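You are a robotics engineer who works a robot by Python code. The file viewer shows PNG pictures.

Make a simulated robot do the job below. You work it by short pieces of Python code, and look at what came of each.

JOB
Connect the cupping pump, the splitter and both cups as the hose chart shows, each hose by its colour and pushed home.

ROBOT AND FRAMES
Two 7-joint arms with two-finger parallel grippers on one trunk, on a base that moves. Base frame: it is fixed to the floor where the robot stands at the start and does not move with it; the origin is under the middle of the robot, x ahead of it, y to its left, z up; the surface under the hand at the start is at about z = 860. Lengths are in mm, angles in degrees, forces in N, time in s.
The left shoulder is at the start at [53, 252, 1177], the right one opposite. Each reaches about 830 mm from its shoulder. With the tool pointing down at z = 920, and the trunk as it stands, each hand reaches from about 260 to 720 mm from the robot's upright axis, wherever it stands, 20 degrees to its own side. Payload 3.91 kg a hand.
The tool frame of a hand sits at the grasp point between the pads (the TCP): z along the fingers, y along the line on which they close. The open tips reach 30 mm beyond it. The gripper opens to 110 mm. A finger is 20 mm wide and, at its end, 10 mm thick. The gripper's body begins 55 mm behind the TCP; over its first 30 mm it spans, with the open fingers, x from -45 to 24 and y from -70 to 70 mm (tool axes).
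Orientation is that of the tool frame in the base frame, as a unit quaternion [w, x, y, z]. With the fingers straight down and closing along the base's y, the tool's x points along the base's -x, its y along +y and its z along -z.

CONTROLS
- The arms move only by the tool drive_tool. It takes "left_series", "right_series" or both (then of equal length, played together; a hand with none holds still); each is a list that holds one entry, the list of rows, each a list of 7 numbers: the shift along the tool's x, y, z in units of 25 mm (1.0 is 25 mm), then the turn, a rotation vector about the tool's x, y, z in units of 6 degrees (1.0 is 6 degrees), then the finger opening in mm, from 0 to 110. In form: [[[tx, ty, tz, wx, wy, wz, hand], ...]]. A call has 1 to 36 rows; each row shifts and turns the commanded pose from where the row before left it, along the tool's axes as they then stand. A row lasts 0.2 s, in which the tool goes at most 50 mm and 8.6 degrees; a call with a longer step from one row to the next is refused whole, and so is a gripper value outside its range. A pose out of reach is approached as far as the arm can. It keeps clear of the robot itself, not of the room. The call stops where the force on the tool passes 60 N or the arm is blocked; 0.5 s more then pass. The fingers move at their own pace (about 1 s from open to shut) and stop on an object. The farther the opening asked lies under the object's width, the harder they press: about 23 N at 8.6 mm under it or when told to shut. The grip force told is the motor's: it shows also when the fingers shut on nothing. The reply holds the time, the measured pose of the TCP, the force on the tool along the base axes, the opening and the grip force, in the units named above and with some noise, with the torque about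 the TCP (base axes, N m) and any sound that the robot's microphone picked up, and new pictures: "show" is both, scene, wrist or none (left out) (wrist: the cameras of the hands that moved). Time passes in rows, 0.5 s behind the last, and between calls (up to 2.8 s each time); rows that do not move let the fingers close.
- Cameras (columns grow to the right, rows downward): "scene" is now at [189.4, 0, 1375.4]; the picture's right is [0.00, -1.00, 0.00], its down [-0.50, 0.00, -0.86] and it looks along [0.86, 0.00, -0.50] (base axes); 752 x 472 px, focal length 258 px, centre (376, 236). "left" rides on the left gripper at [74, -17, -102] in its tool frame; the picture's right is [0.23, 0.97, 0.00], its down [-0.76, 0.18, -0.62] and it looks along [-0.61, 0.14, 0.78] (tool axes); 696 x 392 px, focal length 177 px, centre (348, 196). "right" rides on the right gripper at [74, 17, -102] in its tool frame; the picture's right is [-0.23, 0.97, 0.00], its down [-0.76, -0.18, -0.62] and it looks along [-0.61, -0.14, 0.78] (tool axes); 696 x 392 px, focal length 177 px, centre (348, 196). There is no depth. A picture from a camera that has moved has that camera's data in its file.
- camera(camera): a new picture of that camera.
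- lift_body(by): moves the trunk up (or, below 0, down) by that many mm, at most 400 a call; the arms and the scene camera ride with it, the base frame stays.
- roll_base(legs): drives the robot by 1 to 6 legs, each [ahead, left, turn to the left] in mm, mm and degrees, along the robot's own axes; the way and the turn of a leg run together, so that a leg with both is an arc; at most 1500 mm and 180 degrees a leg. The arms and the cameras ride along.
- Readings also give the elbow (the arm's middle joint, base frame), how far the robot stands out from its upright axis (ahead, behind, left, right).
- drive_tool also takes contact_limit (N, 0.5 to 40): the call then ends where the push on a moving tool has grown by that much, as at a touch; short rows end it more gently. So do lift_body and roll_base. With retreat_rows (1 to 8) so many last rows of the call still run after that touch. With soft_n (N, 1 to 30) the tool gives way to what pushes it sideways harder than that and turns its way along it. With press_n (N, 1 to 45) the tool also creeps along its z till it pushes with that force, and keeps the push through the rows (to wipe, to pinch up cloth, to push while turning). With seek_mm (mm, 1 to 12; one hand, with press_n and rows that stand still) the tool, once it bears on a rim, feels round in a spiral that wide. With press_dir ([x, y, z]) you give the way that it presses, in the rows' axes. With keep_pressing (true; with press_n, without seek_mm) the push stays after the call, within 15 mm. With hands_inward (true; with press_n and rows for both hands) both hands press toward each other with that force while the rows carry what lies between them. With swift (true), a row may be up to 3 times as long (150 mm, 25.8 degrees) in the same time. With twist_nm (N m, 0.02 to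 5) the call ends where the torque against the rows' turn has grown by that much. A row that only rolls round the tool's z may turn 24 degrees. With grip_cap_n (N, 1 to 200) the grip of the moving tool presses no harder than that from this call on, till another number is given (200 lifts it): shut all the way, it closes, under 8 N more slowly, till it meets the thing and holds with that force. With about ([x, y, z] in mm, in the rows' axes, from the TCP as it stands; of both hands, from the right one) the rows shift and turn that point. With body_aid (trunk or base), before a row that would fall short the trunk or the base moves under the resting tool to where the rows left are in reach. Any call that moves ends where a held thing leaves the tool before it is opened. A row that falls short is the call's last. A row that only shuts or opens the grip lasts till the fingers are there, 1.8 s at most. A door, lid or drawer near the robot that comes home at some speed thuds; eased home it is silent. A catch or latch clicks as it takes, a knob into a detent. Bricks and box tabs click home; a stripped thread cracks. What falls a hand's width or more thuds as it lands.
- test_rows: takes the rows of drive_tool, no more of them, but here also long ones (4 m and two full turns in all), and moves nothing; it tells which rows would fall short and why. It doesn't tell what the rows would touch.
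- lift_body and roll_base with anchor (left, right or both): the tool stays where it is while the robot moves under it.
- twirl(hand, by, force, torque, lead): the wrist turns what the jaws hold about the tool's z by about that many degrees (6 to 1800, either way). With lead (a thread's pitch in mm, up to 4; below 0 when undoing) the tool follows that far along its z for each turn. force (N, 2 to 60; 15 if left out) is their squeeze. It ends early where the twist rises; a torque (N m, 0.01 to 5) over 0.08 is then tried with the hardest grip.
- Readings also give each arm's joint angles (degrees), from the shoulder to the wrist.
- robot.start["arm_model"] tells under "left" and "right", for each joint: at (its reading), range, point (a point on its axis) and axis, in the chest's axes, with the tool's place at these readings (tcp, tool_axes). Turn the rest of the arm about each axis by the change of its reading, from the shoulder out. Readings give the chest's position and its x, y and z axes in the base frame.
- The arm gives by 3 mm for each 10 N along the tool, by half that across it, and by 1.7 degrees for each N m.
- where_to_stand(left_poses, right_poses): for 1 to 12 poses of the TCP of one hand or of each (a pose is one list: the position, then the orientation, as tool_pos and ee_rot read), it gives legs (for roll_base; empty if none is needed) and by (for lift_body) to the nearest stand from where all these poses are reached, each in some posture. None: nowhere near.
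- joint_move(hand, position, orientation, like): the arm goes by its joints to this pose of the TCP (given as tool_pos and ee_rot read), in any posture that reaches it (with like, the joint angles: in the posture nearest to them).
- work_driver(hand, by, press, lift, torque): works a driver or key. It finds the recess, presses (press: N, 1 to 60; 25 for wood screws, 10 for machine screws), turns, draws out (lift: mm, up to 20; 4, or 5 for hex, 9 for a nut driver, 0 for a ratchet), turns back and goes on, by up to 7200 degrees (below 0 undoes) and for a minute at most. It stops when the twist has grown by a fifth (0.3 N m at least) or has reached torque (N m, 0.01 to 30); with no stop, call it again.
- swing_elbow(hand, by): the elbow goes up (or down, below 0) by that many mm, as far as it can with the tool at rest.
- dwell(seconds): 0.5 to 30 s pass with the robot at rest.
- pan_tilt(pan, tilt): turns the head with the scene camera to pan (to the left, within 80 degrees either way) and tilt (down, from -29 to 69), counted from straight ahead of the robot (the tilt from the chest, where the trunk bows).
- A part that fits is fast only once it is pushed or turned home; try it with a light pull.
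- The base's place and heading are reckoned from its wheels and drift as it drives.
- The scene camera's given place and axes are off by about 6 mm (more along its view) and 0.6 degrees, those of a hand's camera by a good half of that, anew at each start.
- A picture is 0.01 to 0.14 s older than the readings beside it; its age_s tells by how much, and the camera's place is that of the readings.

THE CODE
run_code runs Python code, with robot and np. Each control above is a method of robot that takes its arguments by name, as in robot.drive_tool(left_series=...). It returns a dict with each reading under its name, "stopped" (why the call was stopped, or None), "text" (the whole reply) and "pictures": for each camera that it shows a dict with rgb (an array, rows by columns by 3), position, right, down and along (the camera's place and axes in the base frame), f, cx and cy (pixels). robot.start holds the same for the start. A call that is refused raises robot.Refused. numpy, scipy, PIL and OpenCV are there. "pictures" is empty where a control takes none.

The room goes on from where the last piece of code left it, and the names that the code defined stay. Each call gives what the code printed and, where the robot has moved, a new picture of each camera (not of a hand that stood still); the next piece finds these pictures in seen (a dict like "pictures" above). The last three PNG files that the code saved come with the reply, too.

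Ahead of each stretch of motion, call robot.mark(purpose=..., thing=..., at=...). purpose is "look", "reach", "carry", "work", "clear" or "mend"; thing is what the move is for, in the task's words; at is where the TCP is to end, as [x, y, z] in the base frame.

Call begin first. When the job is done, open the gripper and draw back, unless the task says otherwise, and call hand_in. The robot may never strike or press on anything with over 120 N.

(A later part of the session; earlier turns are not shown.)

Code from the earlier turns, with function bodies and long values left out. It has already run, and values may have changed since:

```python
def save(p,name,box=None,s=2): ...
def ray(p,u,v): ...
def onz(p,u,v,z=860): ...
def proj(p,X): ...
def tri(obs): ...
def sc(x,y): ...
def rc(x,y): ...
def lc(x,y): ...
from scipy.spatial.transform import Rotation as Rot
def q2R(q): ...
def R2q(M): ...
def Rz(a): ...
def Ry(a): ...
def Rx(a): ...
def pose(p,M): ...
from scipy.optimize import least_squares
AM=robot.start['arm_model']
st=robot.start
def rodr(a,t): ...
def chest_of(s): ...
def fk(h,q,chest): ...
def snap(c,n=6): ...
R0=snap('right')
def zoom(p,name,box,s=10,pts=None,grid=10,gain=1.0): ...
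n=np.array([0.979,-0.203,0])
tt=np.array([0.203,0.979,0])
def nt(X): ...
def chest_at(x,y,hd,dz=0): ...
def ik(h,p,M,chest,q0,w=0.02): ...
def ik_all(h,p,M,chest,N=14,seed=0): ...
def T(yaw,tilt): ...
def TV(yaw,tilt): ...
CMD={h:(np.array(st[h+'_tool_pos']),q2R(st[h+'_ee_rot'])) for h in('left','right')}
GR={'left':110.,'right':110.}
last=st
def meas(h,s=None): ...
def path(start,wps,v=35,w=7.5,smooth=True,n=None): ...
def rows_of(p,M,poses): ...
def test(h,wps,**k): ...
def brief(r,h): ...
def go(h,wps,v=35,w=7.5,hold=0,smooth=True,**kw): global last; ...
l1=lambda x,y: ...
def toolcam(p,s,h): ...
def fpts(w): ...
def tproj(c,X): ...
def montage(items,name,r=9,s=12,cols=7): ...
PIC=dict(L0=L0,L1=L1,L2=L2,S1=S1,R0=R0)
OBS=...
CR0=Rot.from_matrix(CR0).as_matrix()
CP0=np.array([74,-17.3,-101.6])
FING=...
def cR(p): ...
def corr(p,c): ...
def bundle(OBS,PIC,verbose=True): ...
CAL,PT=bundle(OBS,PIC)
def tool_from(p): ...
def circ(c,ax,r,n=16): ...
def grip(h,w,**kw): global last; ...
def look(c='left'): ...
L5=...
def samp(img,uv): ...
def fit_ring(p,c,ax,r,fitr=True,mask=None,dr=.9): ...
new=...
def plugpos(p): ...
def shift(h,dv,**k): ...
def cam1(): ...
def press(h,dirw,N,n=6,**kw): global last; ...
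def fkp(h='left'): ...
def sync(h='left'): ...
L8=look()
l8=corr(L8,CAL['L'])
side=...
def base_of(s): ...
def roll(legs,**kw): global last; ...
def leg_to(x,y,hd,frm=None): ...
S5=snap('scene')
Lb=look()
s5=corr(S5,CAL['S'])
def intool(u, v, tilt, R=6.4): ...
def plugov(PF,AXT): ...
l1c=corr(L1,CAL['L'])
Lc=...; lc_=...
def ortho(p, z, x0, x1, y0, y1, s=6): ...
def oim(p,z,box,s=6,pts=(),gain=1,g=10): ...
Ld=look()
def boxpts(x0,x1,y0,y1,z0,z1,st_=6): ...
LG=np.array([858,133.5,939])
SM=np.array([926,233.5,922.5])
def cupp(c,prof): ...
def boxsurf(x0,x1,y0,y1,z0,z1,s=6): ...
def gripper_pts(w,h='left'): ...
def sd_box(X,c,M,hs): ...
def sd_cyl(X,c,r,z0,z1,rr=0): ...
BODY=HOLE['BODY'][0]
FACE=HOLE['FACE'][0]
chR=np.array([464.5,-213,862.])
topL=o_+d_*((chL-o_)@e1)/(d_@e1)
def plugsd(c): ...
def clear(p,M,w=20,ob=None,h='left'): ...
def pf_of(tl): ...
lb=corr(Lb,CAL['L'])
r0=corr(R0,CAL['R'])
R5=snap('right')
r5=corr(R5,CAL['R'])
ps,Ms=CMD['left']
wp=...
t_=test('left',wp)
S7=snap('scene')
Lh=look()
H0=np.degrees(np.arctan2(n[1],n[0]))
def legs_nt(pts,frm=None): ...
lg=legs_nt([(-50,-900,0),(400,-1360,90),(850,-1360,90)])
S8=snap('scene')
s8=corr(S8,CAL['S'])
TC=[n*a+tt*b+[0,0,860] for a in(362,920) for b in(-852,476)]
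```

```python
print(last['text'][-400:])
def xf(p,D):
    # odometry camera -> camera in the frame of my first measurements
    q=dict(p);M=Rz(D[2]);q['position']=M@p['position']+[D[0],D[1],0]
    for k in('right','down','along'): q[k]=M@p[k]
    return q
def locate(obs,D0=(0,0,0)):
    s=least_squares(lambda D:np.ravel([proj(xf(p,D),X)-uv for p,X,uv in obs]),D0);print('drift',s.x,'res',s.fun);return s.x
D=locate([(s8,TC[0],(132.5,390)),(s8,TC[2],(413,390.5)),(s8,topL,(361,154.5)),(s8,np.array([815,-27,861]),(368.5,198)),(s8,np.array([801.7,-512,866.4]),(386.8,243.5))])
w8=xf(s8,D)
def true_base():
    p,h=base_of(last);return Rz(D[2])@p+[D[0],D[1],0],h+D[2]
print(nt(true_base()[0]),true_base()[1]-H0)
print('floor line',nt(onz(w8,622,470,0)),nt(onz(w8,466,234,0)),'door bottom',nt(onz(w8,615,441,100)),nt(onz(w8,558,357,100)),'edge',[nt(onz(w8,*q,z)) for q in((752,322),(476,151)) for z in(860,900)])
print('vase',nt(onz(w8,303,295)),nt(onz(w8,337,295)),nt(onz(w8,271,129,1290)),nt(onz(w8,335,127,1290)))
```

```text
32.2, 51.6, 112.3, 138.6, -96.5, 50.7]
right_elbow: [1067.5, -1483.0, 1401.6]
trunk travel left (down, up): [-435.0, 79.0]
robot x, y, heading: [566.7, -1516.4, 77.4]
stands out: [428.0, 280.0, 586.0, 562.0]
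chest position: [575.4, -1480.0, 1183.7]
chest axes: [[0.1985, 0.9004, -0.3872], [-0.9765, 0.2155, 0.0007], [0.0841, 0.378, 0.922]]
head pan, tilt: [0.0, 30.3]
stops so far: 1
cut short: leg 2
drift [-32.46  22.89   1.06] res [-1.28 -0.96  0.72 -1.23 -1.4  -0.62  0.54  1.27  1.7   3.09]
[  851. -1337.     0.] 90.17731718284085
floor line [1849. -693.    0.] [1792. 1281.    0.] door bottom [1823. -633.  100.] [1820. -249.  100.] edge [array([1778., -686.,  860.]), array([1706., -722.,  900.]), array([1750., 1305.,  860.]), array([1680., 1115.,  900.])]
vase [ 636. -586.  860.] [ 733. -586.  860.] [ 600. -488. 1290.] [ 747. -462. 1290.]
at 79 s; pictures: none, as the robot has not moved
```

```python
T1=np.array([866.4,-.8,866.4]);T2=np.array([778,-441,866.4]);P1=np.array([893,-57.5,866.4]);P2=np.array([803.5,-497,866.4])
def pickpose(c,yaw,tl): M=T(yaw,tl);pf,A=pf_of(tl);return c-M@(pf-13*A),M
def inspose(c,az,tl): M=T(az,tl-90);return c-M@pf_of(tl)[0],M
def chest_nt(a,b,h): X=n*a+tt*b;return chest_at(X[0],X[1],H0+180+h)
def best(h,pm,ch):
    o=[x for x in ik_all(h,*pm,ch,N=8) if x[2][2]>980]
    return (round(o[0][0]),np.round(o[0][1]).astype(int).tolist()) if o else None
for stn in((1260,-50,0),(1300,0,0)):
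    ch=chest_nt(*stn);print(stn,'\n T1',best('right',pickpose(T1,78,17),ch),'\n T2',best('left',pickpose(T2,-98,17),ch))
for stn in((1300,350,0),(1300,450,0),(1290,250,-15),(1300,500,15)):
    ch=chest_nt(*stn);print(stn,'\n FACE',best('right',inspose(FACE,78,17),ch),'\n SM',best('left',inspose(SM,-30,17),ch))
for stn in((1300,150,0),(1320,250,0),(1300,50,-15)):
    ch=chest_nt(*stn);print(stn,'\n BODY',best('left',inspose(BODY,-79,22),ch),'\n LG',best('right',inspose(LG,0,17),ch),'\n P2',best('left',pickpose(P2,-96,22),ch),'\n P1',best('right',pickpose(P1,79,17),ch))
```

```text
(1260, -50, 0) 
 T1 (3, [-58, 144, 59, 118, -98, 81, -8]) 
 T2 (3, [-58, 144, 59, 118, -97, 81, -5])
(1300, 0, 0) 
 T1 (7, [96, 31, -88, 106, 70, -104, 165]) 
 T2 (14, [96, 47, -88, 111, -110, 101, -21])
(1300, 350, 0) 
 FACE (57, [87, 34, -84, 68, -27, 52, -96]) 
 SM (3, [130, -17, -137, 123, -161, 94, 148])
(1300, 450, 0) 
 FACE (46, [90, 23, -89, 66, -25, 43, -94]) 
 SM None
(1290, 250, -15) 
 FACE (35, [90, 13, -83, 37, -29, 76, -103]) 
 SM (8, [124, -15, -132, 116, -151, 102, 145])
(1300, 500, 15) 
 FACE (61, [75, 39, -70, 83, -47, 34, -78]) 
 SM None
(1300, 150, 0) 
 BODY (34, [92, 11, -95, 78, -121, 10, 14]) 
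 LG None 
 P2 (19, [86, 73, -78, 113, 62, -96, 136]) 
 P1 (11, [99, -1, -93, 87, -104, 104, -2])
(1320, 250, 0) 
 BODY (48, [90, 25, -90, 83, -78, 12, -33]) 
 LG None 
 P2 (27, [84, 77, -75, 98, 62, -88, 119]) 
 P1 None
(1300, 50, -15) 
 BODY (39, [96, 16, -101, 81, 7, -17, -105]) 
 LG (16, [59, 49, -61, 128, -3, -47, -118]) 
 P2 (14, [-14, 122, -1, 130, -103, 63, -12]) 
 P1 (13, [100, -2, -94, 88, -107, 102, -15])
at 79 s; pictures: none, as the robot has not moved
```

```python
def ikc(h,p,M,ch,q0):
    rg=np.array(AM[h]['range']);mid=rg.mean(1);hw=(rg[:,1]-rg[:,0])/2
    def f(q):
        pp,MM,pts=fk(h,q,ch)
        return np.r_[pp-p,200*Rot.from_matrix(MM@M.T).as_rotvec(),0.02*np.maximum(0,np.abs(q-mid)-(hw-40)),0.002*(pts[3][2]-1150)]
    s=least_squares(f,np.array(q0,float),max_nfev=30);q=s.x
    return (hw-np.abs(q-mid)).min()-10*max(0,np.linalg.norm(s.fun[:6])-.5),q
SE=dict(pick=[110,30,-100,105,-95,90,-15],ins=[92,25,-92,80,-30,45,-95])
def ev(stn,L_):
    ch=chest_nt(*stn);return [ikc(h,*pm,ch,SE[s]) for h,pm,s in L_]
TP=[('right',pickpose(T1,78,17),'pick'),('left',pickpose(T2,-98,17),'pick')]
TI=[('right',inspose(FACE,72,17),'ins'),('left',inspose(SM,-62,17),'ins')]
PP_=[('right',pickpose(P1,79,17),'pick'),('left',pickpose(P2,-96,22),'pick')]
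PI=[('left',inspose(BODY,-79,22),'ins'),('right',inspose(LG,8,17),'ins')]
import itertools,time
t0=time.time()
for nm,L_,grid in(('tealpick',TP,itertools.product((1280,1340),(-50,30,110),(0,-15))),('tealins',TI,itertools.product((1240,1300),(110,200,300),(0,-15,-25))),('pink',PP_+PI,itertools.product((1300,1350),(0,60,120),(0,-10,-20)))):
    res=[(min(x[0] for x in o),stn,o) for stn in grid for o in [ev(stn,L_)]];res.sort(key=lambda a:-a[0]);print(nm,[(round(m),s) for m,s,_ in res[:12]])
    for m,q in res[0][2]: print('    ',round(m),np.round(q))
print(time.time()-t0)
for az in(-50,-62,-75): print(az,{k:v for k,v in clear(*inspose(SM,az,17),28).items() if v<60})
```

```text
tealpick [(30, (1340, -50, 0)), (30, (1340, 30, 0)), (30, (1340, 110, 0)), (29, (1280, -50, 0)), (29, (1280, 110, 0)), (28, (1280, 30, 0)), (27, (1340, -50, -15)), (23, (1340, 30, -15)), (16, (1280, -50, -15)), (15, (1280, 110, -15)), (15, (1280, 30, -15)), (10, (1340, 110, -15))]
     30 [ 116.   33. -113.  100.  -97.   85.  -21.]
     30 [ 116.   33. -113.  100.  -96.   85.  -18.]
tealins [(27, (1300, 200, -15)), (25, (1300, 200, 0)), (24, (1300, 300, 0)), (23, (1240, 200, 0)), (21, (1240, 200, -15)), (18, (1240, 110, -15)), (16, (1240, 300, 0)), (15, (1240, 110, -25)), (14, (1240, 200, -25)), (12, (1300, 300, -15)), (11, (1300, 110, 0)), (10, (1240, 110, 0))]
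     36 [  98.   18. -108.   38.   -2.   73. -111.]
     27 [  98.   16. -110.  117.  -11.  -69.  -81.]
pink [(19, (1350, 60, -10)), (17, (1300, 0, -10)), (16, (1350, 0, -20)), (14, (1300, 60, -10)), (14, (1350, 120, 0)), (12, (1300, 120, -10)), (10, (1350, 60, 0)), (10, (1300, 60, -20)), (9, (1350, 120, -10)), (7, (1300, 60, 0)), (6, (1350, 60, -20)), (6, (1300, 120, 0))]
     19 [ 114.   -4. -110.   80.  -90.   86.  -17.]
     24 [ 114.   73. -111.  116. -110.   91.  -28.]
     29 [  99.    6. -105.   63.   38.   -3. -132.]
     24 [ 102.   55. -108.  120.  -17.  -38.  -80.]
1.9286901950836182
-50 {'table': 58, 'large': 54, 'small': 4}
-62 {'table': 58, 'large': 39, 'small': 4}
-75 {'table': 58, 'large': 24, 'small': 4}
at 79 s; pictures: none, as the robot has not moved
```

```python
lg=legs_nt([(1330,-860,180),(1320,20,180)],true_base());print(np.array(lg))
robot.mark(purpose='reach',thing='teal hose, from the far side of the table',at=[779,-433,892])
r=roll(lg)
S9=snap('scene');s9=corr(S9,CAL['S']);w9=xf(s9,D)
zoom(S9,'a.png',(0,150,752,472),2,[proj(w9,X) for X in TC+[LG,SM,topL,chR,BODY,FACE,T1,T2,P1,P2]],grid=50)
```

```text
[[  -1.41 -750.53   89.82]
 [  10.   -879.85    0.  ]]
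t 93.7 stop None | left [937.5, -442.8, 1129.2] [0.001, 0.785, 0.62, 0.003] F [0.7, 0.1, 0.2] M [-0.03, 0.03, 0.02] w 27.5 0.1 q [152.6, 57.3, -108.1, 124.9, -63.7, 91.2, -23.7] elb [1018.2, -741.0, 1297.1]
{'stops so far': 1, 'cut short': 'leg 1'}
[1357.9, -296.7, 165.1] [429.0, 280.0, 586.0, 562.0]
at 94 s; pictures: scene, right, left, a.png
```

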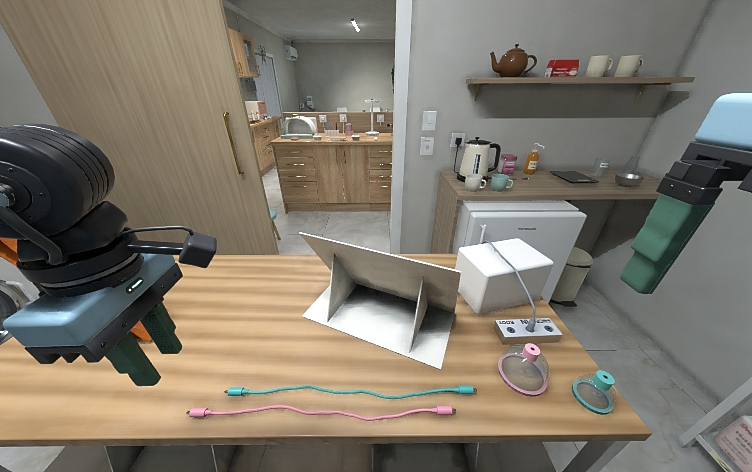

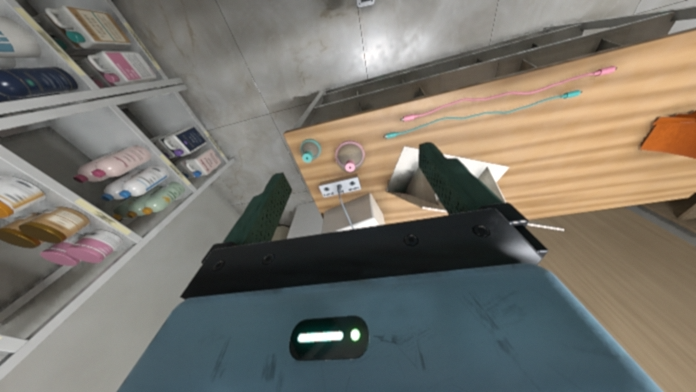

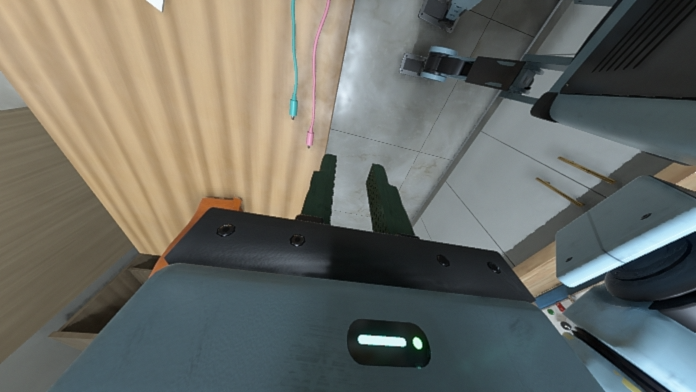

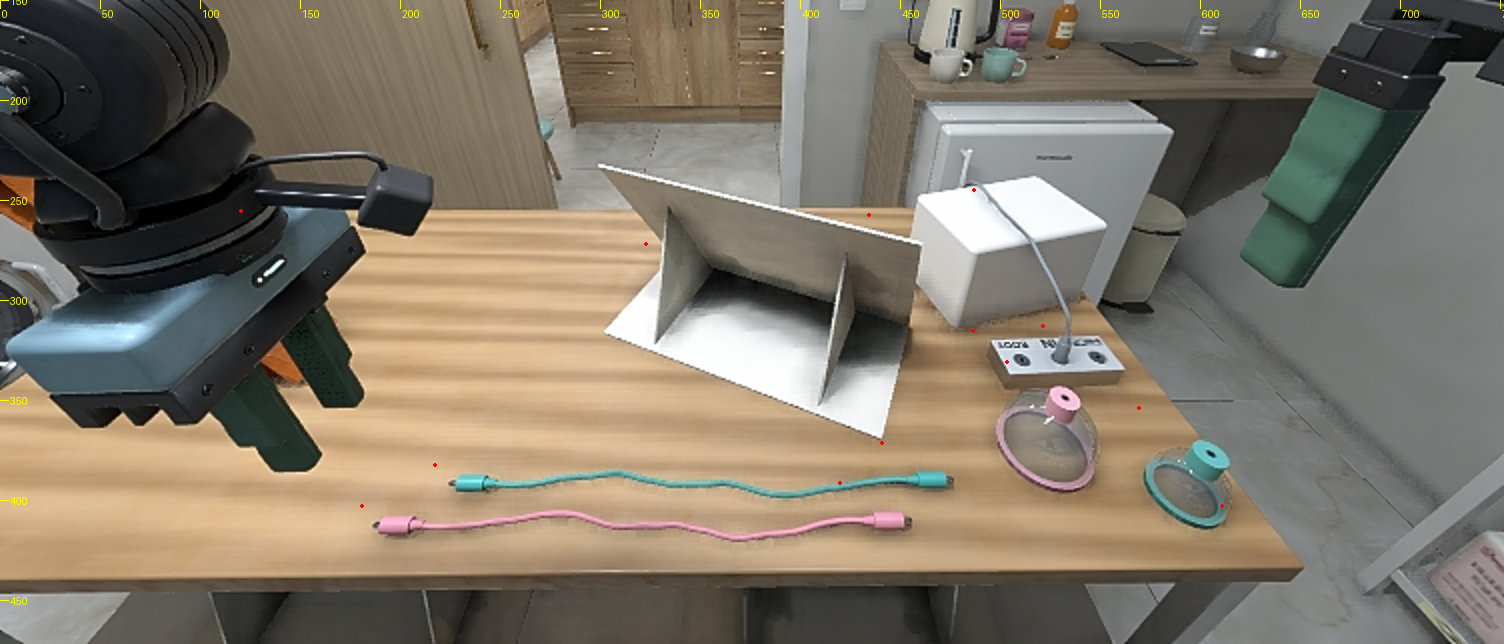

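```python
R9=look('right');L10=look()
zoom(S9,'a.png',(425,305,625,425),7.5)
side([zoom(S9,None,(180,380,260,425),10),zoom(L10,None,(275,90,330,155),10)],'b.png')
zoom(R9,'c.png',(250,105,450,215),7.5,gain=1.3)
```

```text
at 94 s; pictures: a.png, b.png, c.png
```

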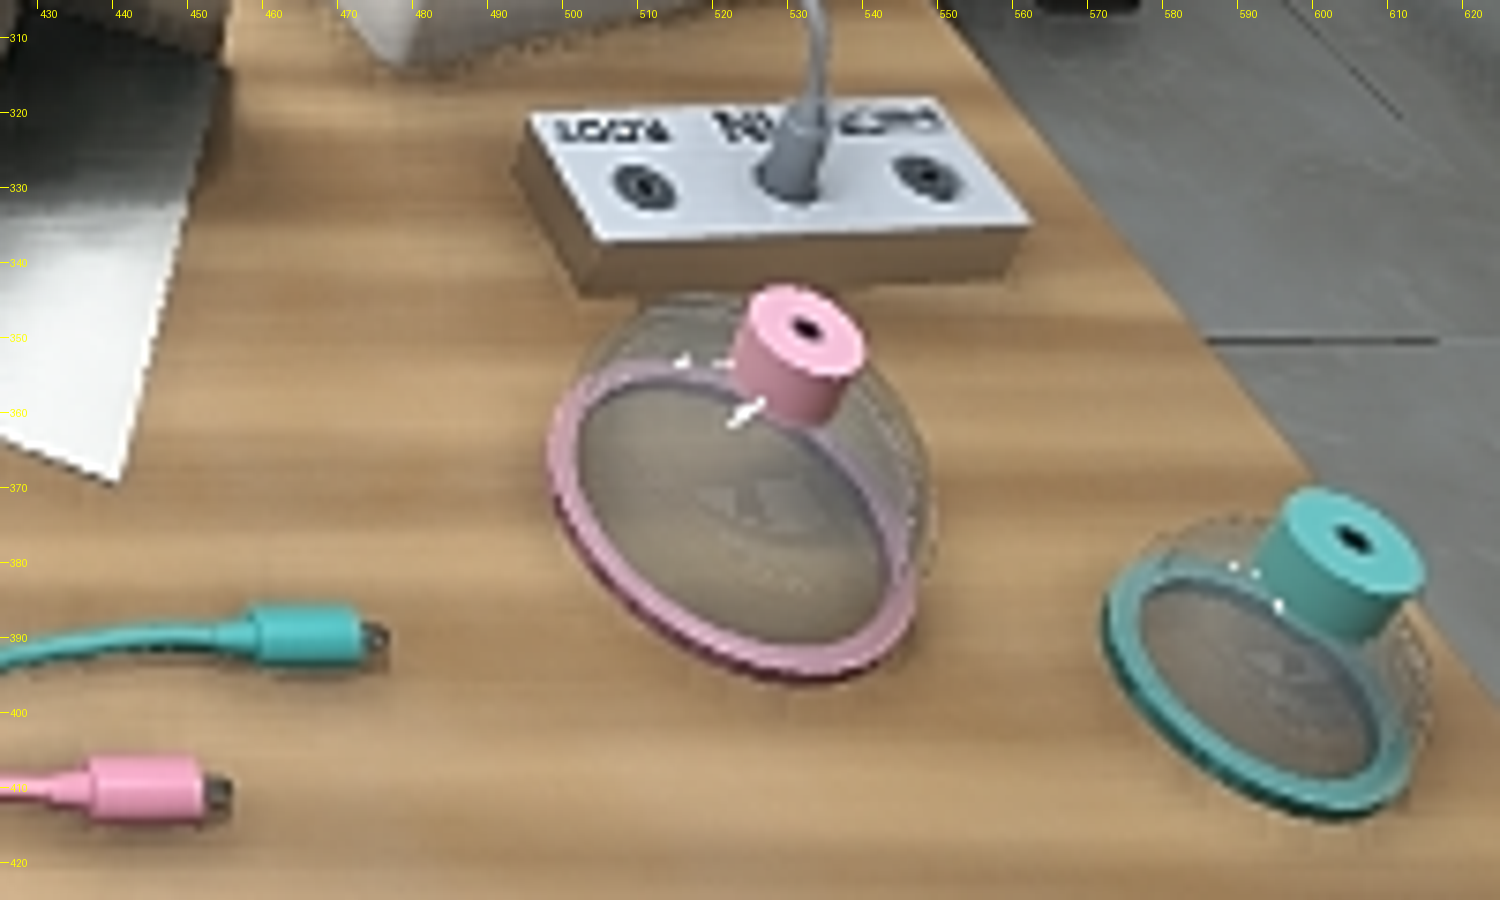

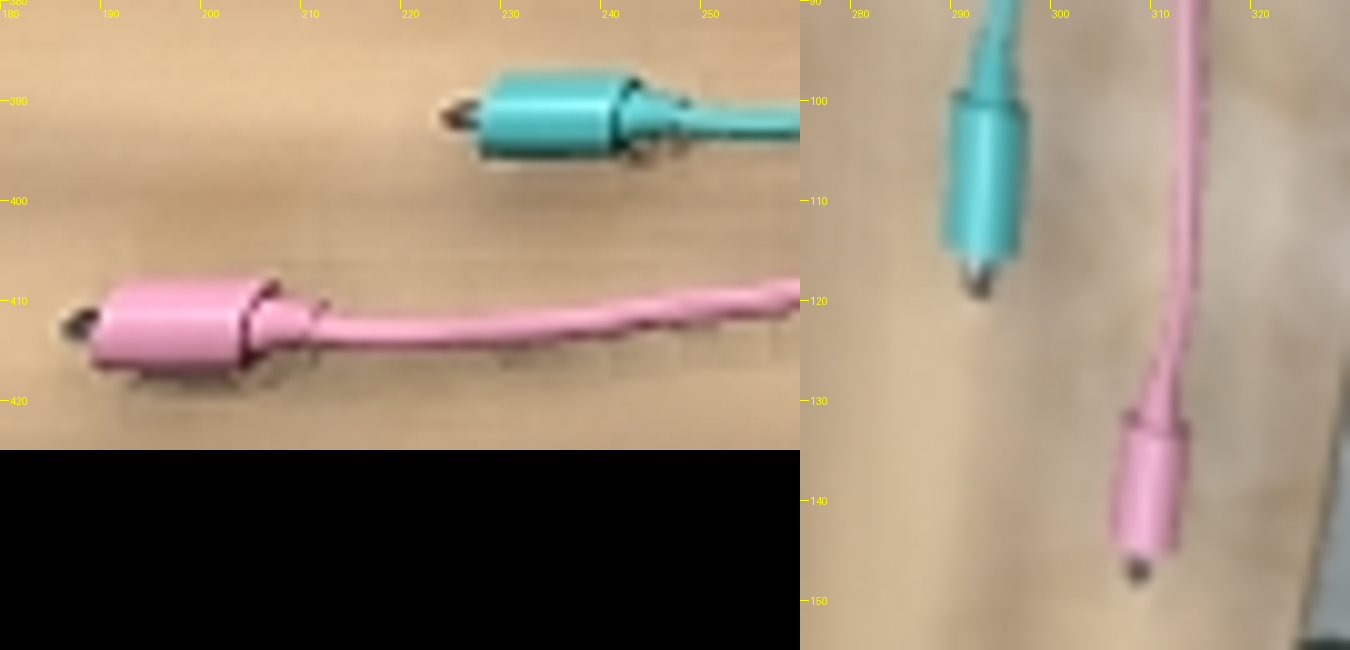

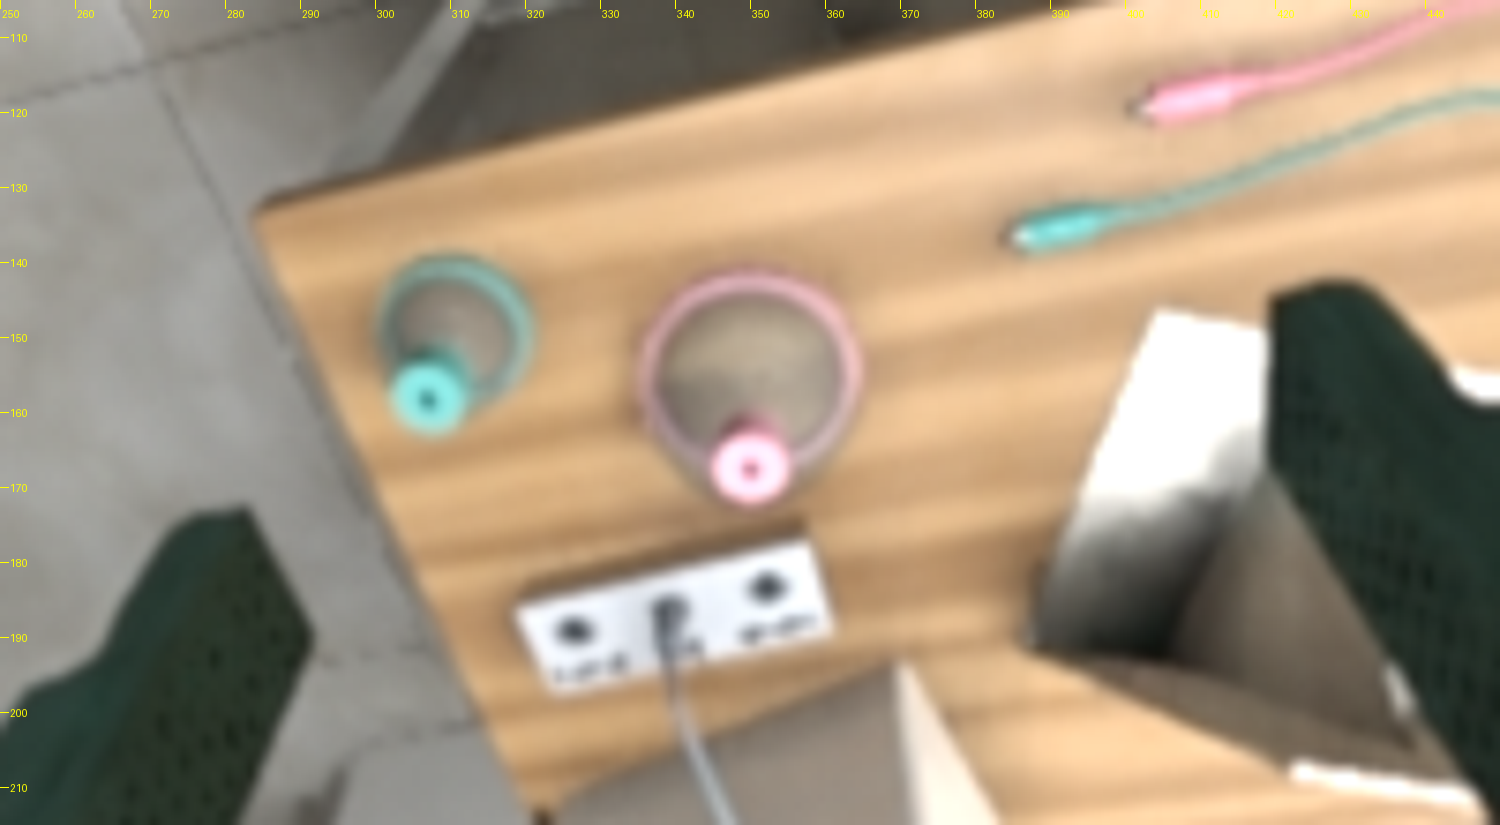

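```python
CRr=Rot.from_matrix(np.mean([toolcam(p,s,'right')[1] for p,s in((R0,st),(R9,R9['st']))],0)).as_matrix()
print([toolcam(p,s,'right')[0] for p,s in((R0,st),(R9,R9['st']))],[toolcam(p,p['st'],'left')[0] for p in(L5,L8,Lc,Ld,Lh,L10)])
NOM={'L':(CP0,CR0),'R':(CP0*[1,-1,1],CRr)}
FINGS={'L':FING,'R':[(110,-1,10,283,172.6),(110,-1,-10,292,190),(110,1,10,419.2,144.4),(110,1,-10,419,166.5)]}
PIC.update(Lc=Lc,Ld=Ld,S5=S5,S9=S9,R9=R9,L10=L10)
STAND={k:0 for k in PIC};STAND.update(Lc=1,Ld=1,S5=1,S9=2,R9=2,L10=2)
OBS.pop('IN',None);OBS['tc'].pop('R0',None)
def add(k,**o): OBS.setdefault(k,{}).update(o)
add('air',L5=new['air'],S5=(275.7,404.4));add('suc',L5=new['suc'])
add('large',Lc=(283.8,121.1),Ld=(281.3,74.7),S5=(306.8,276.8),S9=(532.6,348.8),R9=(350.1,167.5))
add('small',Lc=(159.1,184.9),Ld=(111.4,137.2),S5=(273.8,269.7),S9=(605.5,376.9),R9=(307.1,158.2))
add('BODY',S9=(511,330),R9=(352.3,183.3));add('FACE',L1=(266.4,142.2),S9=(548.7,328.6),R9=(326.6,189.1))
add('spBR',Ld=(345.2,144.6),S9=(505,337.1),R9=(357.9,176.8));add('spFR',Ld=(384.3,159.2),S9=(495.2,320.1),R9=(361.3,189.6))
add('spBL',L1=(259.5,153.5),S9=(563,334.8),R9=(318.4,186.3));add('spFL',L1=(287,154.5),S9=(549.6,318),R9=(323.7,197.8))
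add('plate',Lc=(333.3,118.5),S9=(440.7,369.4),R9=(404.2,146.1))
add('T1r',S9=(458.5,389.6),R9=(395.8,134.5));add('T1f',S9=(472.8,389.7),R9=(386.8,136.3))
add('P1r',S9=(437.2,410.1),R9=(413.6,117.2));add('P1f',S9=(452.2,410.3),R9=(404,119))
add('T2r',S9=(242.6,391.7),L10=(294,99.8));add('T2f',S9=(228.4,391.4),L10=(293,115.3))
add('P2r',S9=(205.8,412.4),L10=(310.6,132));add('P2f',S9=(190.4,412.2),L10=(309.3,144.4))
DS={0:np.zeros(3),1:np.zeros(3),2:locate([(s9,LG,(532.6,348.8)),(s9,SM,(605.5,376.9)),(s9,BODY,(511,330)),(s9,P2,(198,412.3))],D)}
def bundle2():
    keys=[k for k in OBS if len(OBS[k])>1];pk=list(PIC);ns=len(DS)-1
    X0=[tri([(xf(corr(PIC[c],CAL[c[0]]),DS[STAND[c]]),*uv) for c,uv in OBS[k].items()])[0] for k in keys]
    i1=21+3*ns;i2=i1+3*len(pk)
    def unpack(x):
        C=dict(L=x[:6],S=x[6:12],R=x[12:18]);ds={0:np.zeros(3),**{j+1:x[21+3*j:24+3*j] for j in range(ns)}};pp={}
        for j,c in enumerate(pk):
            q=xf(corr(PIC[c],C[c[0]]),ds[STAND[c]]);q['position']=q['position']+x[i1+3*j:i1+3*j+3];pp[c]=q
        return C,ds,pp,{k:x[i2+3*i:i2+3*i+3] for i,k in enumerate(keys)}
    def f(x):
        C,ds,pp,pt=unpack(x);res=[]
        for k in keys:
            for c,uv in OBS[k].items(): res+=list((proj(pp[c],pt[k])-uv)/.3)
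            if k[:2] in('T1','T2','P1','P2'): res.append((pt[k][2]-866.4)/.5)
            if k[:2]=='sp' or k in('BODY','FACE'): res.append((pt[k][2]-pt['spBR'][2])/.2)
        for c in'LR':
            cam=(NOM[c][0]+NOM[c][1]@C[c][:3],NOM[c][1]@Rot.from_rotvec(np.radians(C[c][3:])).as_matrix())
            for w,s,xx,u,v in FINGS[c]: res+=list((tproj(cam,np.array([xx*(1+x[20]/10),s*(w/2+x[18]),30+x[19]]))-[u,v])/.35)
        return np.r_[res,x[:3]/3.5,x[3:6]/.4,x[6:9]/6,x[9:12]/.6,x[12:15]/3.5,x[15:18]/.4,x[18]/1.5,x[19]/1,x[20]/.5,x[i1:i2]/.9]
    s=least_squares(f,np.r_[CAL['L'],CAL['S'],CAL['R'],1,0,0,np.ravel([DS[j+1] for j in range(ns)]),np.zeros(3*len(pk)),np.ravel(X0)],loss='soft_l1',max_nfev=25)
    C,ds,pp,pt=unpack(s.x);print(C,ds,s.x[18:21],'rms',np.sqrt(np.mean(s.fun**2)),abs(s.fun).max())
    return C,ds,pp,pt
CAL,DS,PPc,PT=bundle2()
for k,v in PT.items(): print(k,v)
D=DS[2];print(nt(true_base()[0]),true_base()[1]-H0)
print('topL',tri([(PPc['S9'],460.5,271.3),(PPc['S5'],357.5,238.3),(PPc['R9'],422,207.7)]))
```

```text
[array([  73.54,   17.75, -101.1 ]), array([  73.63,   16.68, -101.64])] [array([  72.64,  -19.1 , -102.59]), array([  75.36,  -16.71, -100.24]), array([  74.54,  -16.89, -101.31]), array([  75.25,  -16.76, -100.69]), array([  74.02,  -16.69, -101.69]), array([  72.97,  -14.81, -101.43])]
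drift [-74.32 -44.78   3.48] res [ 0.63 -0.89  1.48 -0.52  0.64 -1.3  -2.64 -1.13]
{'L': array([-3.42,  1.05,  4.14,  0.6 ,  0.13,  0.13]), 'S': array([-5.  , -0.15,  0.34,  0.51,  0.14,  0.14]), 'R': array([-1.48, -0.78,  2.45, -0.28,  0.04, -0.34])} {0: array([0., 0., 0.]), 1: array([-1.05, -1.71,  0.03]), 2: array([-80.06, -40.03,   3.27])} [ 0.89 -0.57 -0.43] rms 0.7543131354548974 4.495660288973363
tc [451.8  391.75 861.11]
suc [557.43 266.09 895.33]
air [563.01 170.56 895.2 ]
gBR [567.58 124.32 863.52]
gTR [569.15 123.65 988.48]
chL [674.71  75.47 865.27]
chR [ 467.15 -216.16  859.93]
spBR [786.13 138.58 886.98]
spFR [738.12 146.3  886.9 ]
BODY [773.3  163.17 887.25]
large [856.85 133.13 939.81]
small [924.91 232.71 923.53]
FACE [787.46 252.14 887.  ]
spBL [808.65 270.8  886.94]
spFL [759.99 279.04 886.98]
plate [814.36 -25.97 861.85]
T1r [862.35 -11.5  866.39]
T1f [868.49  14.9  866.53]
P1r [888.08 -66.94 866.4 ]
P1f [894.33 -41.02 866.55]
T2r [ 779.2  -420.2   866.32]
T2f [ 773.47 -446.87  866.45]
P2r [ 804.86 -476.62  866.38]
P2f [ 799.55 -503.19  866.54]
[1318.    9.    0.] 180.08562377905346
topL (array([ 780.38,   -0.64, 1088.55]), [array([1.2, 0.3]), array([0.4, 0.4]), array([0.6, 0.4])])
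at 94 s; pictures: none, as the robot has not moved
```

```python
LG[:]=PT['large'];SM[:]=PT['small'];BODY[:]=PT['BODY'];FACE[:]=PT['FACE']
HC={'left':'L','right':'R','scene':'S'}
def W(p,M): return Rz(D[2])@p+[D[0],D[1],0],Rz(D[2])@M
def odo(p): return [float(x) for x in Rz(-D[2])@(np.array(p)-[D[0],D[1],0])]
def meas(h,s=None):
    s=s or last;return W(np.array(s[h+'_tool_pos']),q2R(s[h+'_ee_rot']))
def fkp(h='left'): return W(*fk(h,last[h+'_joint angles'],chest_of(last))[:2])[0]
def wcam(c,n_=6):
    p=snap(c,n_);q=xf(corr(p,CAL[HC[c]]),D);q['raw']=p;q['D']=np.array(D)
    if c!='scene':
        P0,R0_=NOM[HC[c]];M=cR(p)@R0_.T;q['tool']=W(p['position']-M@P0,M)
    return q
def camtool(h):
    c=HC[h];return NOM[c][0]+NOM[c][1]@CAL[c][:3],NOM[c][1]@Rot.from_rotvec(np.radians(CAL[c][3:])).as_matrix()
def sync(h='left'):
    t=wcam(h,1)['tool'];CMD[h]=((fkp(h)+meas(h)[0]+t[0])/3,meas(h)[1])
def mark(p,t,at): robot.mark(purpose=p,thing=t,at=odo(at))
def plan2(wl,wr,v,w):
    N=max(len(path((*CMD[h],GR[h]),x,v,w)) for h,x in(('left',wl),('right',wr)))
    return {h:path((*CMD[h],GR[h]),x,v,w,n=N) for h,x in(('left',wl),('right',wr))}
def test2(wl,wr,v=35,w=7.5):
    ps=plan2(wl,wr,v,w);r=robot.test_rows(**{h+'_series':[rows_of(*CMD[h],c)] for h,c in ps.items()});print(len(ps['left']),r['text']);return 'every row' in r['text']
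def run2(ps,**kw):
    global last
    for i in range(0,len(ps['left']),36):
        last=robot.drive_tool(**{h+'_series':[rows_of(*CMD[h],c[i:i+36])] for h,c in ps.items()},**kw)
        for h,c in ps.items():
            e=c[i:i+36][-1];CMD[h]=(e[0],e[1]);GR[h]=e[2]
            if last['stopped']: sync(h)
        if last['stopped']: break
    for h in ps: brief(last,h)
    return last
def go2(wl,wr,v=35,w=7.5,**kw): return run2(plan2(wl,wr,v,w),**kw)
sync('left');sync('right')
def plug(k):
    a,b=PT[k+'r'],PT[k+'f'];return (a+b)/2,np.degrees(np.arctan2(*(b-a)[1::-1]))
gR=pickpose(*plug('T1'),17);gL=pickpose(*plug('T2'),17)
def asif(pm,stn):
    b,h=true_base();X=n*stn[0]+tt*stn[1];Rr=Rz(h-(H0+180+stn[2]));return b+Rr@(pm[0]-X),Rr@pm[1]
def up(pm,z,g=0): return (pm[0]+[0,0,z],pm[1],g)
def tlong(h,wps):
    r=robot.test_rows(**{h+'_series':[rows_of(*CMD[h],wps)]});print(h,r['text'])
stn=(1280,220,-5)
tlong('right',[up(gR,100,30),up(gR,0,30),up(gR,60),(gR[0]+[30,-40,170],T(77,-60),0),up(asif(inspose(FACE,75,17),stn),120),up(asif(inspose(FACE,75,17),stn),-6)])
tlong('left',[up(gL,100,30),up(gL,0,30),up(gL,60),(gL[0]+[80,180,170],T(-90,-60),0),up(asif(inspose(SM,-60,17),stn),100),up(asif(inspose(SM,-60,17),stn),-6)])
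print(clear(*gR,30,h='right'),clear(gR[0]+[0,0,100],gR[1],30,h='right'),clear(*gL,28))
```

```text
right right hand would fall short: row 1, 2, 3, 5, 6 (row 1: joint 2 at its end (1 is at the shoulder); short by 37.0 mm and 10.0 degrees; another posture of the arm reaches the last pose; with body_aid the robot looks for a place from which the rows are in reach)
left left hand would fall short: row 5, 6 (row 5: joint 5 at its end (1 is at the shoulder); short by 48.0 mm and 8.0 degrees; another posture of the arm reaches the last pose; with body_aid the robot looks for a place from which the rows are in reach)
{'table': 0, 'pump': 161, 'large': 76, 'small': 201, 'chart': 42, 'brace': 44, 'split': 136, 'inplug': 195} {'table': 100, 'pump': 172, 'large': 100, 'small': 216, 'chart': 24, 'brace': 44, 'split': 158, 'inplug': 199} {'table': 0, 'pump': 416, 'large': 396, 'small': 520, 'chart': 173, 'brace': 146, 'split': 437, 'inplug': 491}
at 94 s; pictures: scene
```

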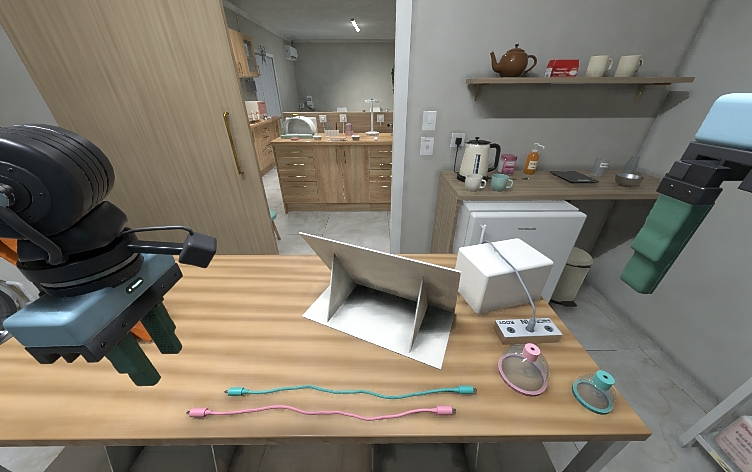

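```python
def wchest():
    cp,cRm=chest_of(last);return W(cp,cRm)
def sweep(h,q1,N=12):
    q0=np.array(last[h+'_joint angles']);ch=wchest()
    for s in np.linspace(0,1,N):
        p,M,pts=fk(h,q0+(q1-q0)*s,ch);c=clear(p,M,GR[h],h=h);print(round(s,2),nt(p),'z',np.round([M[:,2]@n,M[:,2]@tt,M[2,2]],1),'elb',nt(pts[3]),min(c.items(),key=lambda a:a[1]))
preR=(gR[0]+n*60+tt*15+[0,0,130],T(77,12))
for seed in([125,35,-110,110,-85,90,-20],[125,35,-110,110,95,-90,160]):
    q,e=ik('right',*preR,wchest(),np.array(seed,float));print(q,e);sweep('right',q)
```

```text
[ 131.18   36.07 -105.4   117.63  -80.84   91.29  -10.12] 0.0020337648527555476
0.0 [ 978.  271. 1270.] z [-0.  0. -1.] elb [1186.  492. 1402.] ('chart', 257)
0.09 [ 904.  347. 1281.] z [-0.4 -0.  -0.9] elb [1230.  529. 1372.] ('chart', 241)
0.18 [ 853.  425. 1303.] z [-0.8 -0.  -0.6] elb [1260.  558. 1328.] ('chart', 283)
0.27 [ 821.  478. 1320.] z [-0.9  0.  -0.3] elb [1271.  580. 1276.] ('chart', 327)
0.36 [ 800.  484. 1329.] z [-1.  -0.1 -0. ] elb [1263.  592. 1224.] ('small', 309)
0.45 [ 788.  437. 1330.] z [-0.9 -0.3  0.2] elb [1236.  594. 1179.] ('small', 284)
0.55 [ 796.  345. 1318.] z [-0.7 -0.6  0.4] elb [1195.  586. 1148.] ('chart', 222)
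0.64 [ 830.  233. 1284.] z [-0.4 -0.9  0.3] elb [1145.  569. 1135.] ('chart', 146)
0.73 [ 885.  139. 1219.] z [-0. -1. -0.] elb [1094.  544. 1141.] ('chart', 107)
0.82 [ 933.   96. 1130.] z [ 0.3 -0.8 -0.5] elb [1048.  512. 1166.] ('chart', 99)
0.91 [ 943.  117. 1048.] z [ 0.3 -0.4 -0.9] elb [1014.  475. 1206.] ('chart', 95)
1.0 [ 907.  183. 1022.] z [ 0.   0.2 -1. ] elb [ 995.  434. 1258.] ('chart', 69)
[ 136.33   34.67 -111.43  117.62  101.68  -86.62  169.  ] 0.016295115866748935
0.0 [ 978.  271. 1270.] z [-0.  0. -1.] elb [1186.  492. 1402.] ('chart', 257)
0.09 [ 978.  340. 1262.] z [-0.1 -0.1 -1. ] elb [1231.  529. 1371.] ('chart', 264)
0.18 [ 981.  393. 1237.] z [-0.1 -0.2 -1. ] elb [1262.  559. 1326.] ('chart', 282)
0.27 [ 980.  421. 1199.] z [-0.1 -0.3 -0.9] elb [1273.  581. 1273.] ('small', 268)
0.36 [ 970.  421. 1156.] z [-0.1 -0.4 -0.9] elb [1262.  592. 1221.] ('small', 221)
0.45 [ 953.  396. 1116.] z [-0.1 -0.5 -0.9] elb [1233.  593. 1177.] ('small', 179)
0.55 [ 935.  350. 1086.] z [ 0.  -0.5 -0.9] elb [1189.  585. 1148.] ('large', 133)
0.64 [ 921.  295. 1066.] z [ 0.1 -0.5 -0.9] elb [1138.  566. 1138.] ('large', 105)
0.73 [ 915.  241. 1052.] z [ 0.2 -0.4 -0.9] elb [1087.  540. 1149.] ('chart', 104)
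0.82 [ 915.  199. 1039.] z [ 0.2 -0.2 -1. ] elb [1043.  507. 1180.] ('chart', 78)
0.91 [ 915.  178. 1028.] z [ 0.1 -0.  -1. ] elb [1012.  469. 1225.] ('chart', 73)
1.0 [ 907.  183. 1022.] z [ 0.   0.2 -1. ] elb [ 999.  428. 1281.] ('chart', 69)
at 94 s; pictures: none, as the robot has not moved
```

```python
def jmove(h,p,M,like):
    global last
    last=robot.joint_move(hand=h,position=odo(p),orientation=R2q(Rz(-D[2])@M),like=[float(x) for x in like]);brief(last,h);CMD[h]=(np.array(p),M)
    if last['stopped'] or np.linalg.norm(meas(h)[0]-p)>4: sync(h)
    return last
mark('reach','teal hose, both plugs',gR[0])
r=jmove('right',*preR,[131,36,-105,118,-81,91,-10])
wl=[up(gL,60,27.5),up(gL,20,27.5)];wr=[(gR[0]+n*12+[0,0,60],gR[1],30),up(gR,20,30)]
if not r['stopped'] and test2(wl,wr):
    go2(wl,wr,v=30)
    def plugview(h,k,box=(315,115,395,205),s=9):
        c=wcam(h);a,b=PT[k+'r'],PT[k+'f'];print(h,c['tool'][0],fkp(h),CMD[h][0])
        return c,zoom(c,None,box,s,[proj(c,X) for X in circ(a,b-a,6.4)+circ(b,b-a,6.4)],gain=1.3)
    cl,i1=plugview('left','T2');cr,i2=plugview('right','T1');side([i1,i2],'a.png')
```

```text
Traceback (most recent call last):
  File "code50", line 8, in <module>
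    r=jmove('right',*preR,[131,36,-105,118,-81,91,-10])
  File "code50", line 4, in jmove
    last=robot.joint_move(hand=h,position=odo(p),orientation=R2q(Rz(-D[2])@M),like=[float(x) for x in like]);brief(last,h);CMD[h]=(np.array(p),M)
Refused: it found no way there; nothing moved
at 94 s; pictures: scene
```

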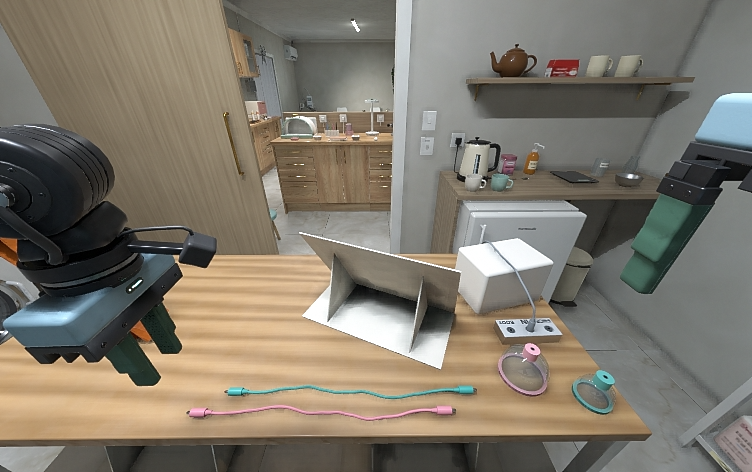

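```python
def devi(h,q1,q0=None,ch=None):
    q0=np.array(last[h+'_joint angles']) if q0 is None else q0;ch=ch or wchest();Pp=np.array([fk(h,q0+(q1-q0)*s,ch)[0] for s in np.linspace(0,1,21)])
    d=Pp[-1]-Pp[0];s=np.clip((Pp-Pp[0])@d/(d@d),0,1);return np.linalg.norm(Pp-Pp[0]-s[:,None]*d,axis=1).max(),np.linalg.norm(np.diff(Pp,axis=0),axis=1).sum()
res=[]
for a,b,z,yw,tl in itertools.product((860,910),(240,300,360),(1080,1150,1220),(77,),(10,-20)):
    p=n*a+tt*b+[0,0,z];q,e=ik('right',p,T(yw,tl),wchest(),np.array([120,45,-95,105,-70,80,-30.]));dv,ln=devi('right',q)
    if e<1: res.append((round(ln+np.linalg.norm(p-gR[0])),round(dv),a,b,z,yw,tl,np.round(q).tolist(),min(clear(p,T(yw,tl),110,h='right').values())))
for x in sorted([x for x in res if x[1]<185])[:10]: print(x)
print(sorted(res,key=lambda x:x[1])[:3])
```

```text
[(1088, 278, 910, 240, 1080, 77, 10, [134.0, 48.0, -98.0, 119.0, -77.0, 99.0, -18.0], 99), (1081, 278, 910, 300, 1080, 77, 10, [133.0, 57.0, -98.0, 120.0, -80.0, 102.0, -27.0], 112), (995, 282, 910, 240, 1080, 77, -20, [126.0, 64.0, -90.0, 121.0, -69.0, 80.0, -31.0], 104)]
at 94 s; pictures: none, as the robot has not moved
```

```python
SE.update(fpick=[110,30,-100,105,85,-90,160],fins=[85,35,-75,80,140,-50,85],fins2=[85,35,-75,110,140,35,95],fins3=[85,35,-75,110,80,-35,150])
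def scan(nm,L_,grid):
    res=[(min(x[0] for x in o),stn,o) for stn in grid for o in [ev(stn,L_)]];res.sort(key=lambda a:-a[0]);print(nm,[(round(m),s) for m,s,_ in res[:8]])
    for rr in res[:2]:
        for (m,q),l in zip(rr[2],L_): print('    ',round(m),np.round(q),nt(fk(l[0],q,chest_nt(*rr[1]))[2][3]))
scan('FACE',[('right',inspose(FACE,75,17),'fins'),TI[1]],itertools.product((1240,1300),(150,220,300),(0,-15)))
for sd in('fins2','fins3','fins'):
    scan('LG '+sd,[('right',inspose(LG,8,17),sd),PI[0]],itertools.product((1300,1350,1400),(-60,0,60,120),(0,-10,-20,-30)))
scan('P1',[('right',pickpose(P1,77,17),'fpick'),PP_[1]],itertools.product((1300,1350,1400),(-120,-60,0,60),(0,-10,-20)))
print(devi('right',ik('right',*preR,wchest(),np.array([120,35,-100,110,90,-95,160.]))[0]))
```

```text
FACE [(28, (1300, 220, 0)), (27, (1240, 150, -15)), (26, (1240, 220, 0)), (24, (1300, 300, 0)), (23, (1300, 220, -15)), (18, (1240, 220, -15)), (18, (1300, 150, 0)), (16, (1240, 150, 0))]
     37 [ 68.  39. -45.  66. 127. -73.  92.] [1034.  663.  999.]
     28 [  96.    5. -107.  109.   -9.  -56.  -87.] [ 924.  -35. 1074.]
     33 [ 77.  28. -55.  55. 129. -82.  86.] [1036.  606. 1013.]
     27 [  93.    4. -107.  114.  -10.  -77.  -85.] [ 819.    7. 1057.]
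LG fins2 [(35, (1400, -60, -30)), (31, (1350, -60, -30)), (29, (1300, -60, -30)), (24, (1300, -60, -20)), (23, (1400, 0, -30)), (22, (1350, -60, -20)), (20, (1350, 0, -30)), (18, (1400, 0, -20))]
     35 [ 104.   29. -104.   80.  129.    4.  137.] [1285.  456. 1123.]
     36 [ 101.   13. -107.   52.   -9.   -3.  -76.] [ 923. -127. 1101.]
     31 [ 109.   36. -113.   93.  133.   11.  136.] [1266.  479. 1149.]
     39 [ 102.   16. -108.   67.   -4.  -15.  -82.] [ 865. -144. 1106.]
LG fins3 [(26, (1300, -60, -20)), (25, (1300, -60, -30)), (23, (1400, 0, -20)), (23, (1350, 0, -20)), (22, (1400, 0, -30)), (22, (1350, -60, -20)), (19, (1300, 60, -20)), (19, (1350, 0, -30))]
     26 [ 35.   9.   3. 113.  52. -64. 146.] [1257.  282.  863.]
     26 [  97.    3. -102.   63.    9.  -16. -101.] [ 864. -154. 1083.]
     25 [ 44.   9. -12. 104.  53. -59. 147.] [1273.  300.  880.]
     39 [ 102.   17. -108.   78.   -3.  -24.  -83.] [ 813. -151. 1106.]
LG fins [(35, (1400, -60, -30)), (31, (1350, -60, -30)), (29, (1300, -60, -30)), (24, (1300, -60, -20)), (23, (1400, 0, -30)), (22, (1350, -60, -20)), (20, (1350, 0, -30)), (18, (1400, 0, -20))]
     35 [ 104.   29. -104.   80.  129.    4.  137.] [1285.  456. 1123.]
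     36 [ 101.   13. -107.   52.   -9.   -3.  -76.] [ 923. -127. 1101.]
     31 [ 109.   36. -113.   93.  133.   11.  136.] [1266.  479. 1149.]
     39 [ 102.   16. -108.   67.   -4.  -15.  -82.] [ 865. -144. 1106.]
P1 [(25, (1400, -120, -10)), (24, (1400, -120, -20)), (21, (1350, -120, -20)), (21, (1400, -60, -10)), (19, (1350, -60, -20)), (19, (1400, 0, -10)), (18, (1400, -60, -20)), (18, (1400, -120, 0))]
     25 [ 115.   19. -111.   83.   85.  -84.  147.] [1081.  273. 1178.]
     26 [ 117.   40. -115.  102.  -96.   89.  -12.] [ 997. -500. 1186.]
     26 [ 112.    3. -110.   69.   85.  -84.  138.] [1115.  243. 1166.]
     24 [ 116.   56. -114.  112.  -99.   91.   -7.] [ 975. -512. 1178.]
(np.float64(180.01463286124851), np.float64(527.999785863957))
at 94 s; pictures: none, as the robot has not moved
```

```python
preR=(gR[0]+n*45+tt*35+[0,0,140],T(90,12))
q,e=ik('right',*preR,wchest(),np.array([120,35,-100,110,90,-95,150.]));print(q,e,devi('right',q),clear(*preR,110,h='right'))
mark('reach','teal hose, both plugs',gR[0])
r=jmove('right',*preR,q)
def plugview(h,k,box=(305,115,390,205),s=9):
    c=wcam(h);a,b=PT[k+'r'],PT[k+'f'];print(h,c['tool'][0],fkp(h),CMD[h][0])
    return c,zoom(c,None,box,s,[proj(c,X) for X in circ(a,b-a,6.4)+circ(b,b-a,6.4)],gain=1.3)
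stn=(1300,240,0)
tlong('right',[up(gR,60,30),up(gR,0,30),up(gR,60),(gR[0]+[50,-40,170],T(77,-60),0),up(asif(inspose(FACE,75,17),stn),120),up(asif(inspose(FACE,75,17),stn),-6)])
wl=[up(gL,60,27.5),up(gL,20,27.5)];wr=[(gR[0]+n*12+[0,0,70],gR[1],30),up(gR,20,30)]
if not r['stopped'] and test2(wl,wr):
    go2(wl,wr,v=30)
    cl,i1=plugview('left','T2');cr,i2=plugview('right','T1');side([i1,i2],'a.png')
```

```text
[125.09  40.44 -96.79 117.41  93.67 -97.66 154.15] 0.0014395170396911028 (np.float64(193.59119351537524), np.float64(527.002650235335)) {'table': 140, 'pump': 178, 'large': 109, 'small': 208, 'chart': 60, 'brace': 104, 'split': 171, 'inplug': 193}
t 99.0 stop None | right [995.0, -0.4, 1031.0] [0.074, -0.682, 0.724, 0.072] F [0.3, -0.2, -0.3] M [0.01, 0.01, -0.02] w 109.9 0.1 q [123.0, 40.9, -94.1, 117.5, 92.7, -99.4, 154.1] elb [1170.8, 216.0, 1219.9]
{'stops so far': 1}
right every row is in reach
9 every row is in reach
t 101.5 stop None | left [834.7, -431.9, 911.9] [0.088, 0.787, 0.6, -0.117] F [0.3, -0.3, -0.6] M [0.01, 0.01, 0.0] w 27.5 0.0 q [127.2, 39.4, -123.6, 106.7, -93.6, 78.8, -24.7] elb [936.4, -642.9, 1228.9]
{"left joints allow a turn about the tool's z of": [140.0, -190.0], "right joints allow a turn about the tool's z of": [10.0, -330.0], 'stops so far': 1}
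t 101.5 stop None | right [943.5, -22.5, 911.9] [0.117, -0.593, 0.792, 0.09] F [0.7, -0.3, 0.2] M [-0.02, 0.0, -0.01] w 28.6 0.1 q [111.6, 27.7, -102.5, 100.3, 81.9, -93.7, 164.7] elb [1110.8, 161.7, 1161.8]
{"left joints allow a turn about the tool's z of": [140.0, -190.0], "right joints allow a turn about the tool's z of": [10.0, -330.0], 'stops so far': 1}
left [ 777.03 -424.97  913.6 ] [ 776.88 -424.11  911.56] [ 778.37 -424.04  911.6 ]
right [862.25  -6.71 912.04] [862.61  -8.11 911.98] [863.22  -7.76 911.67]
at 101 s; pictures: scene, right, left, a.png
```

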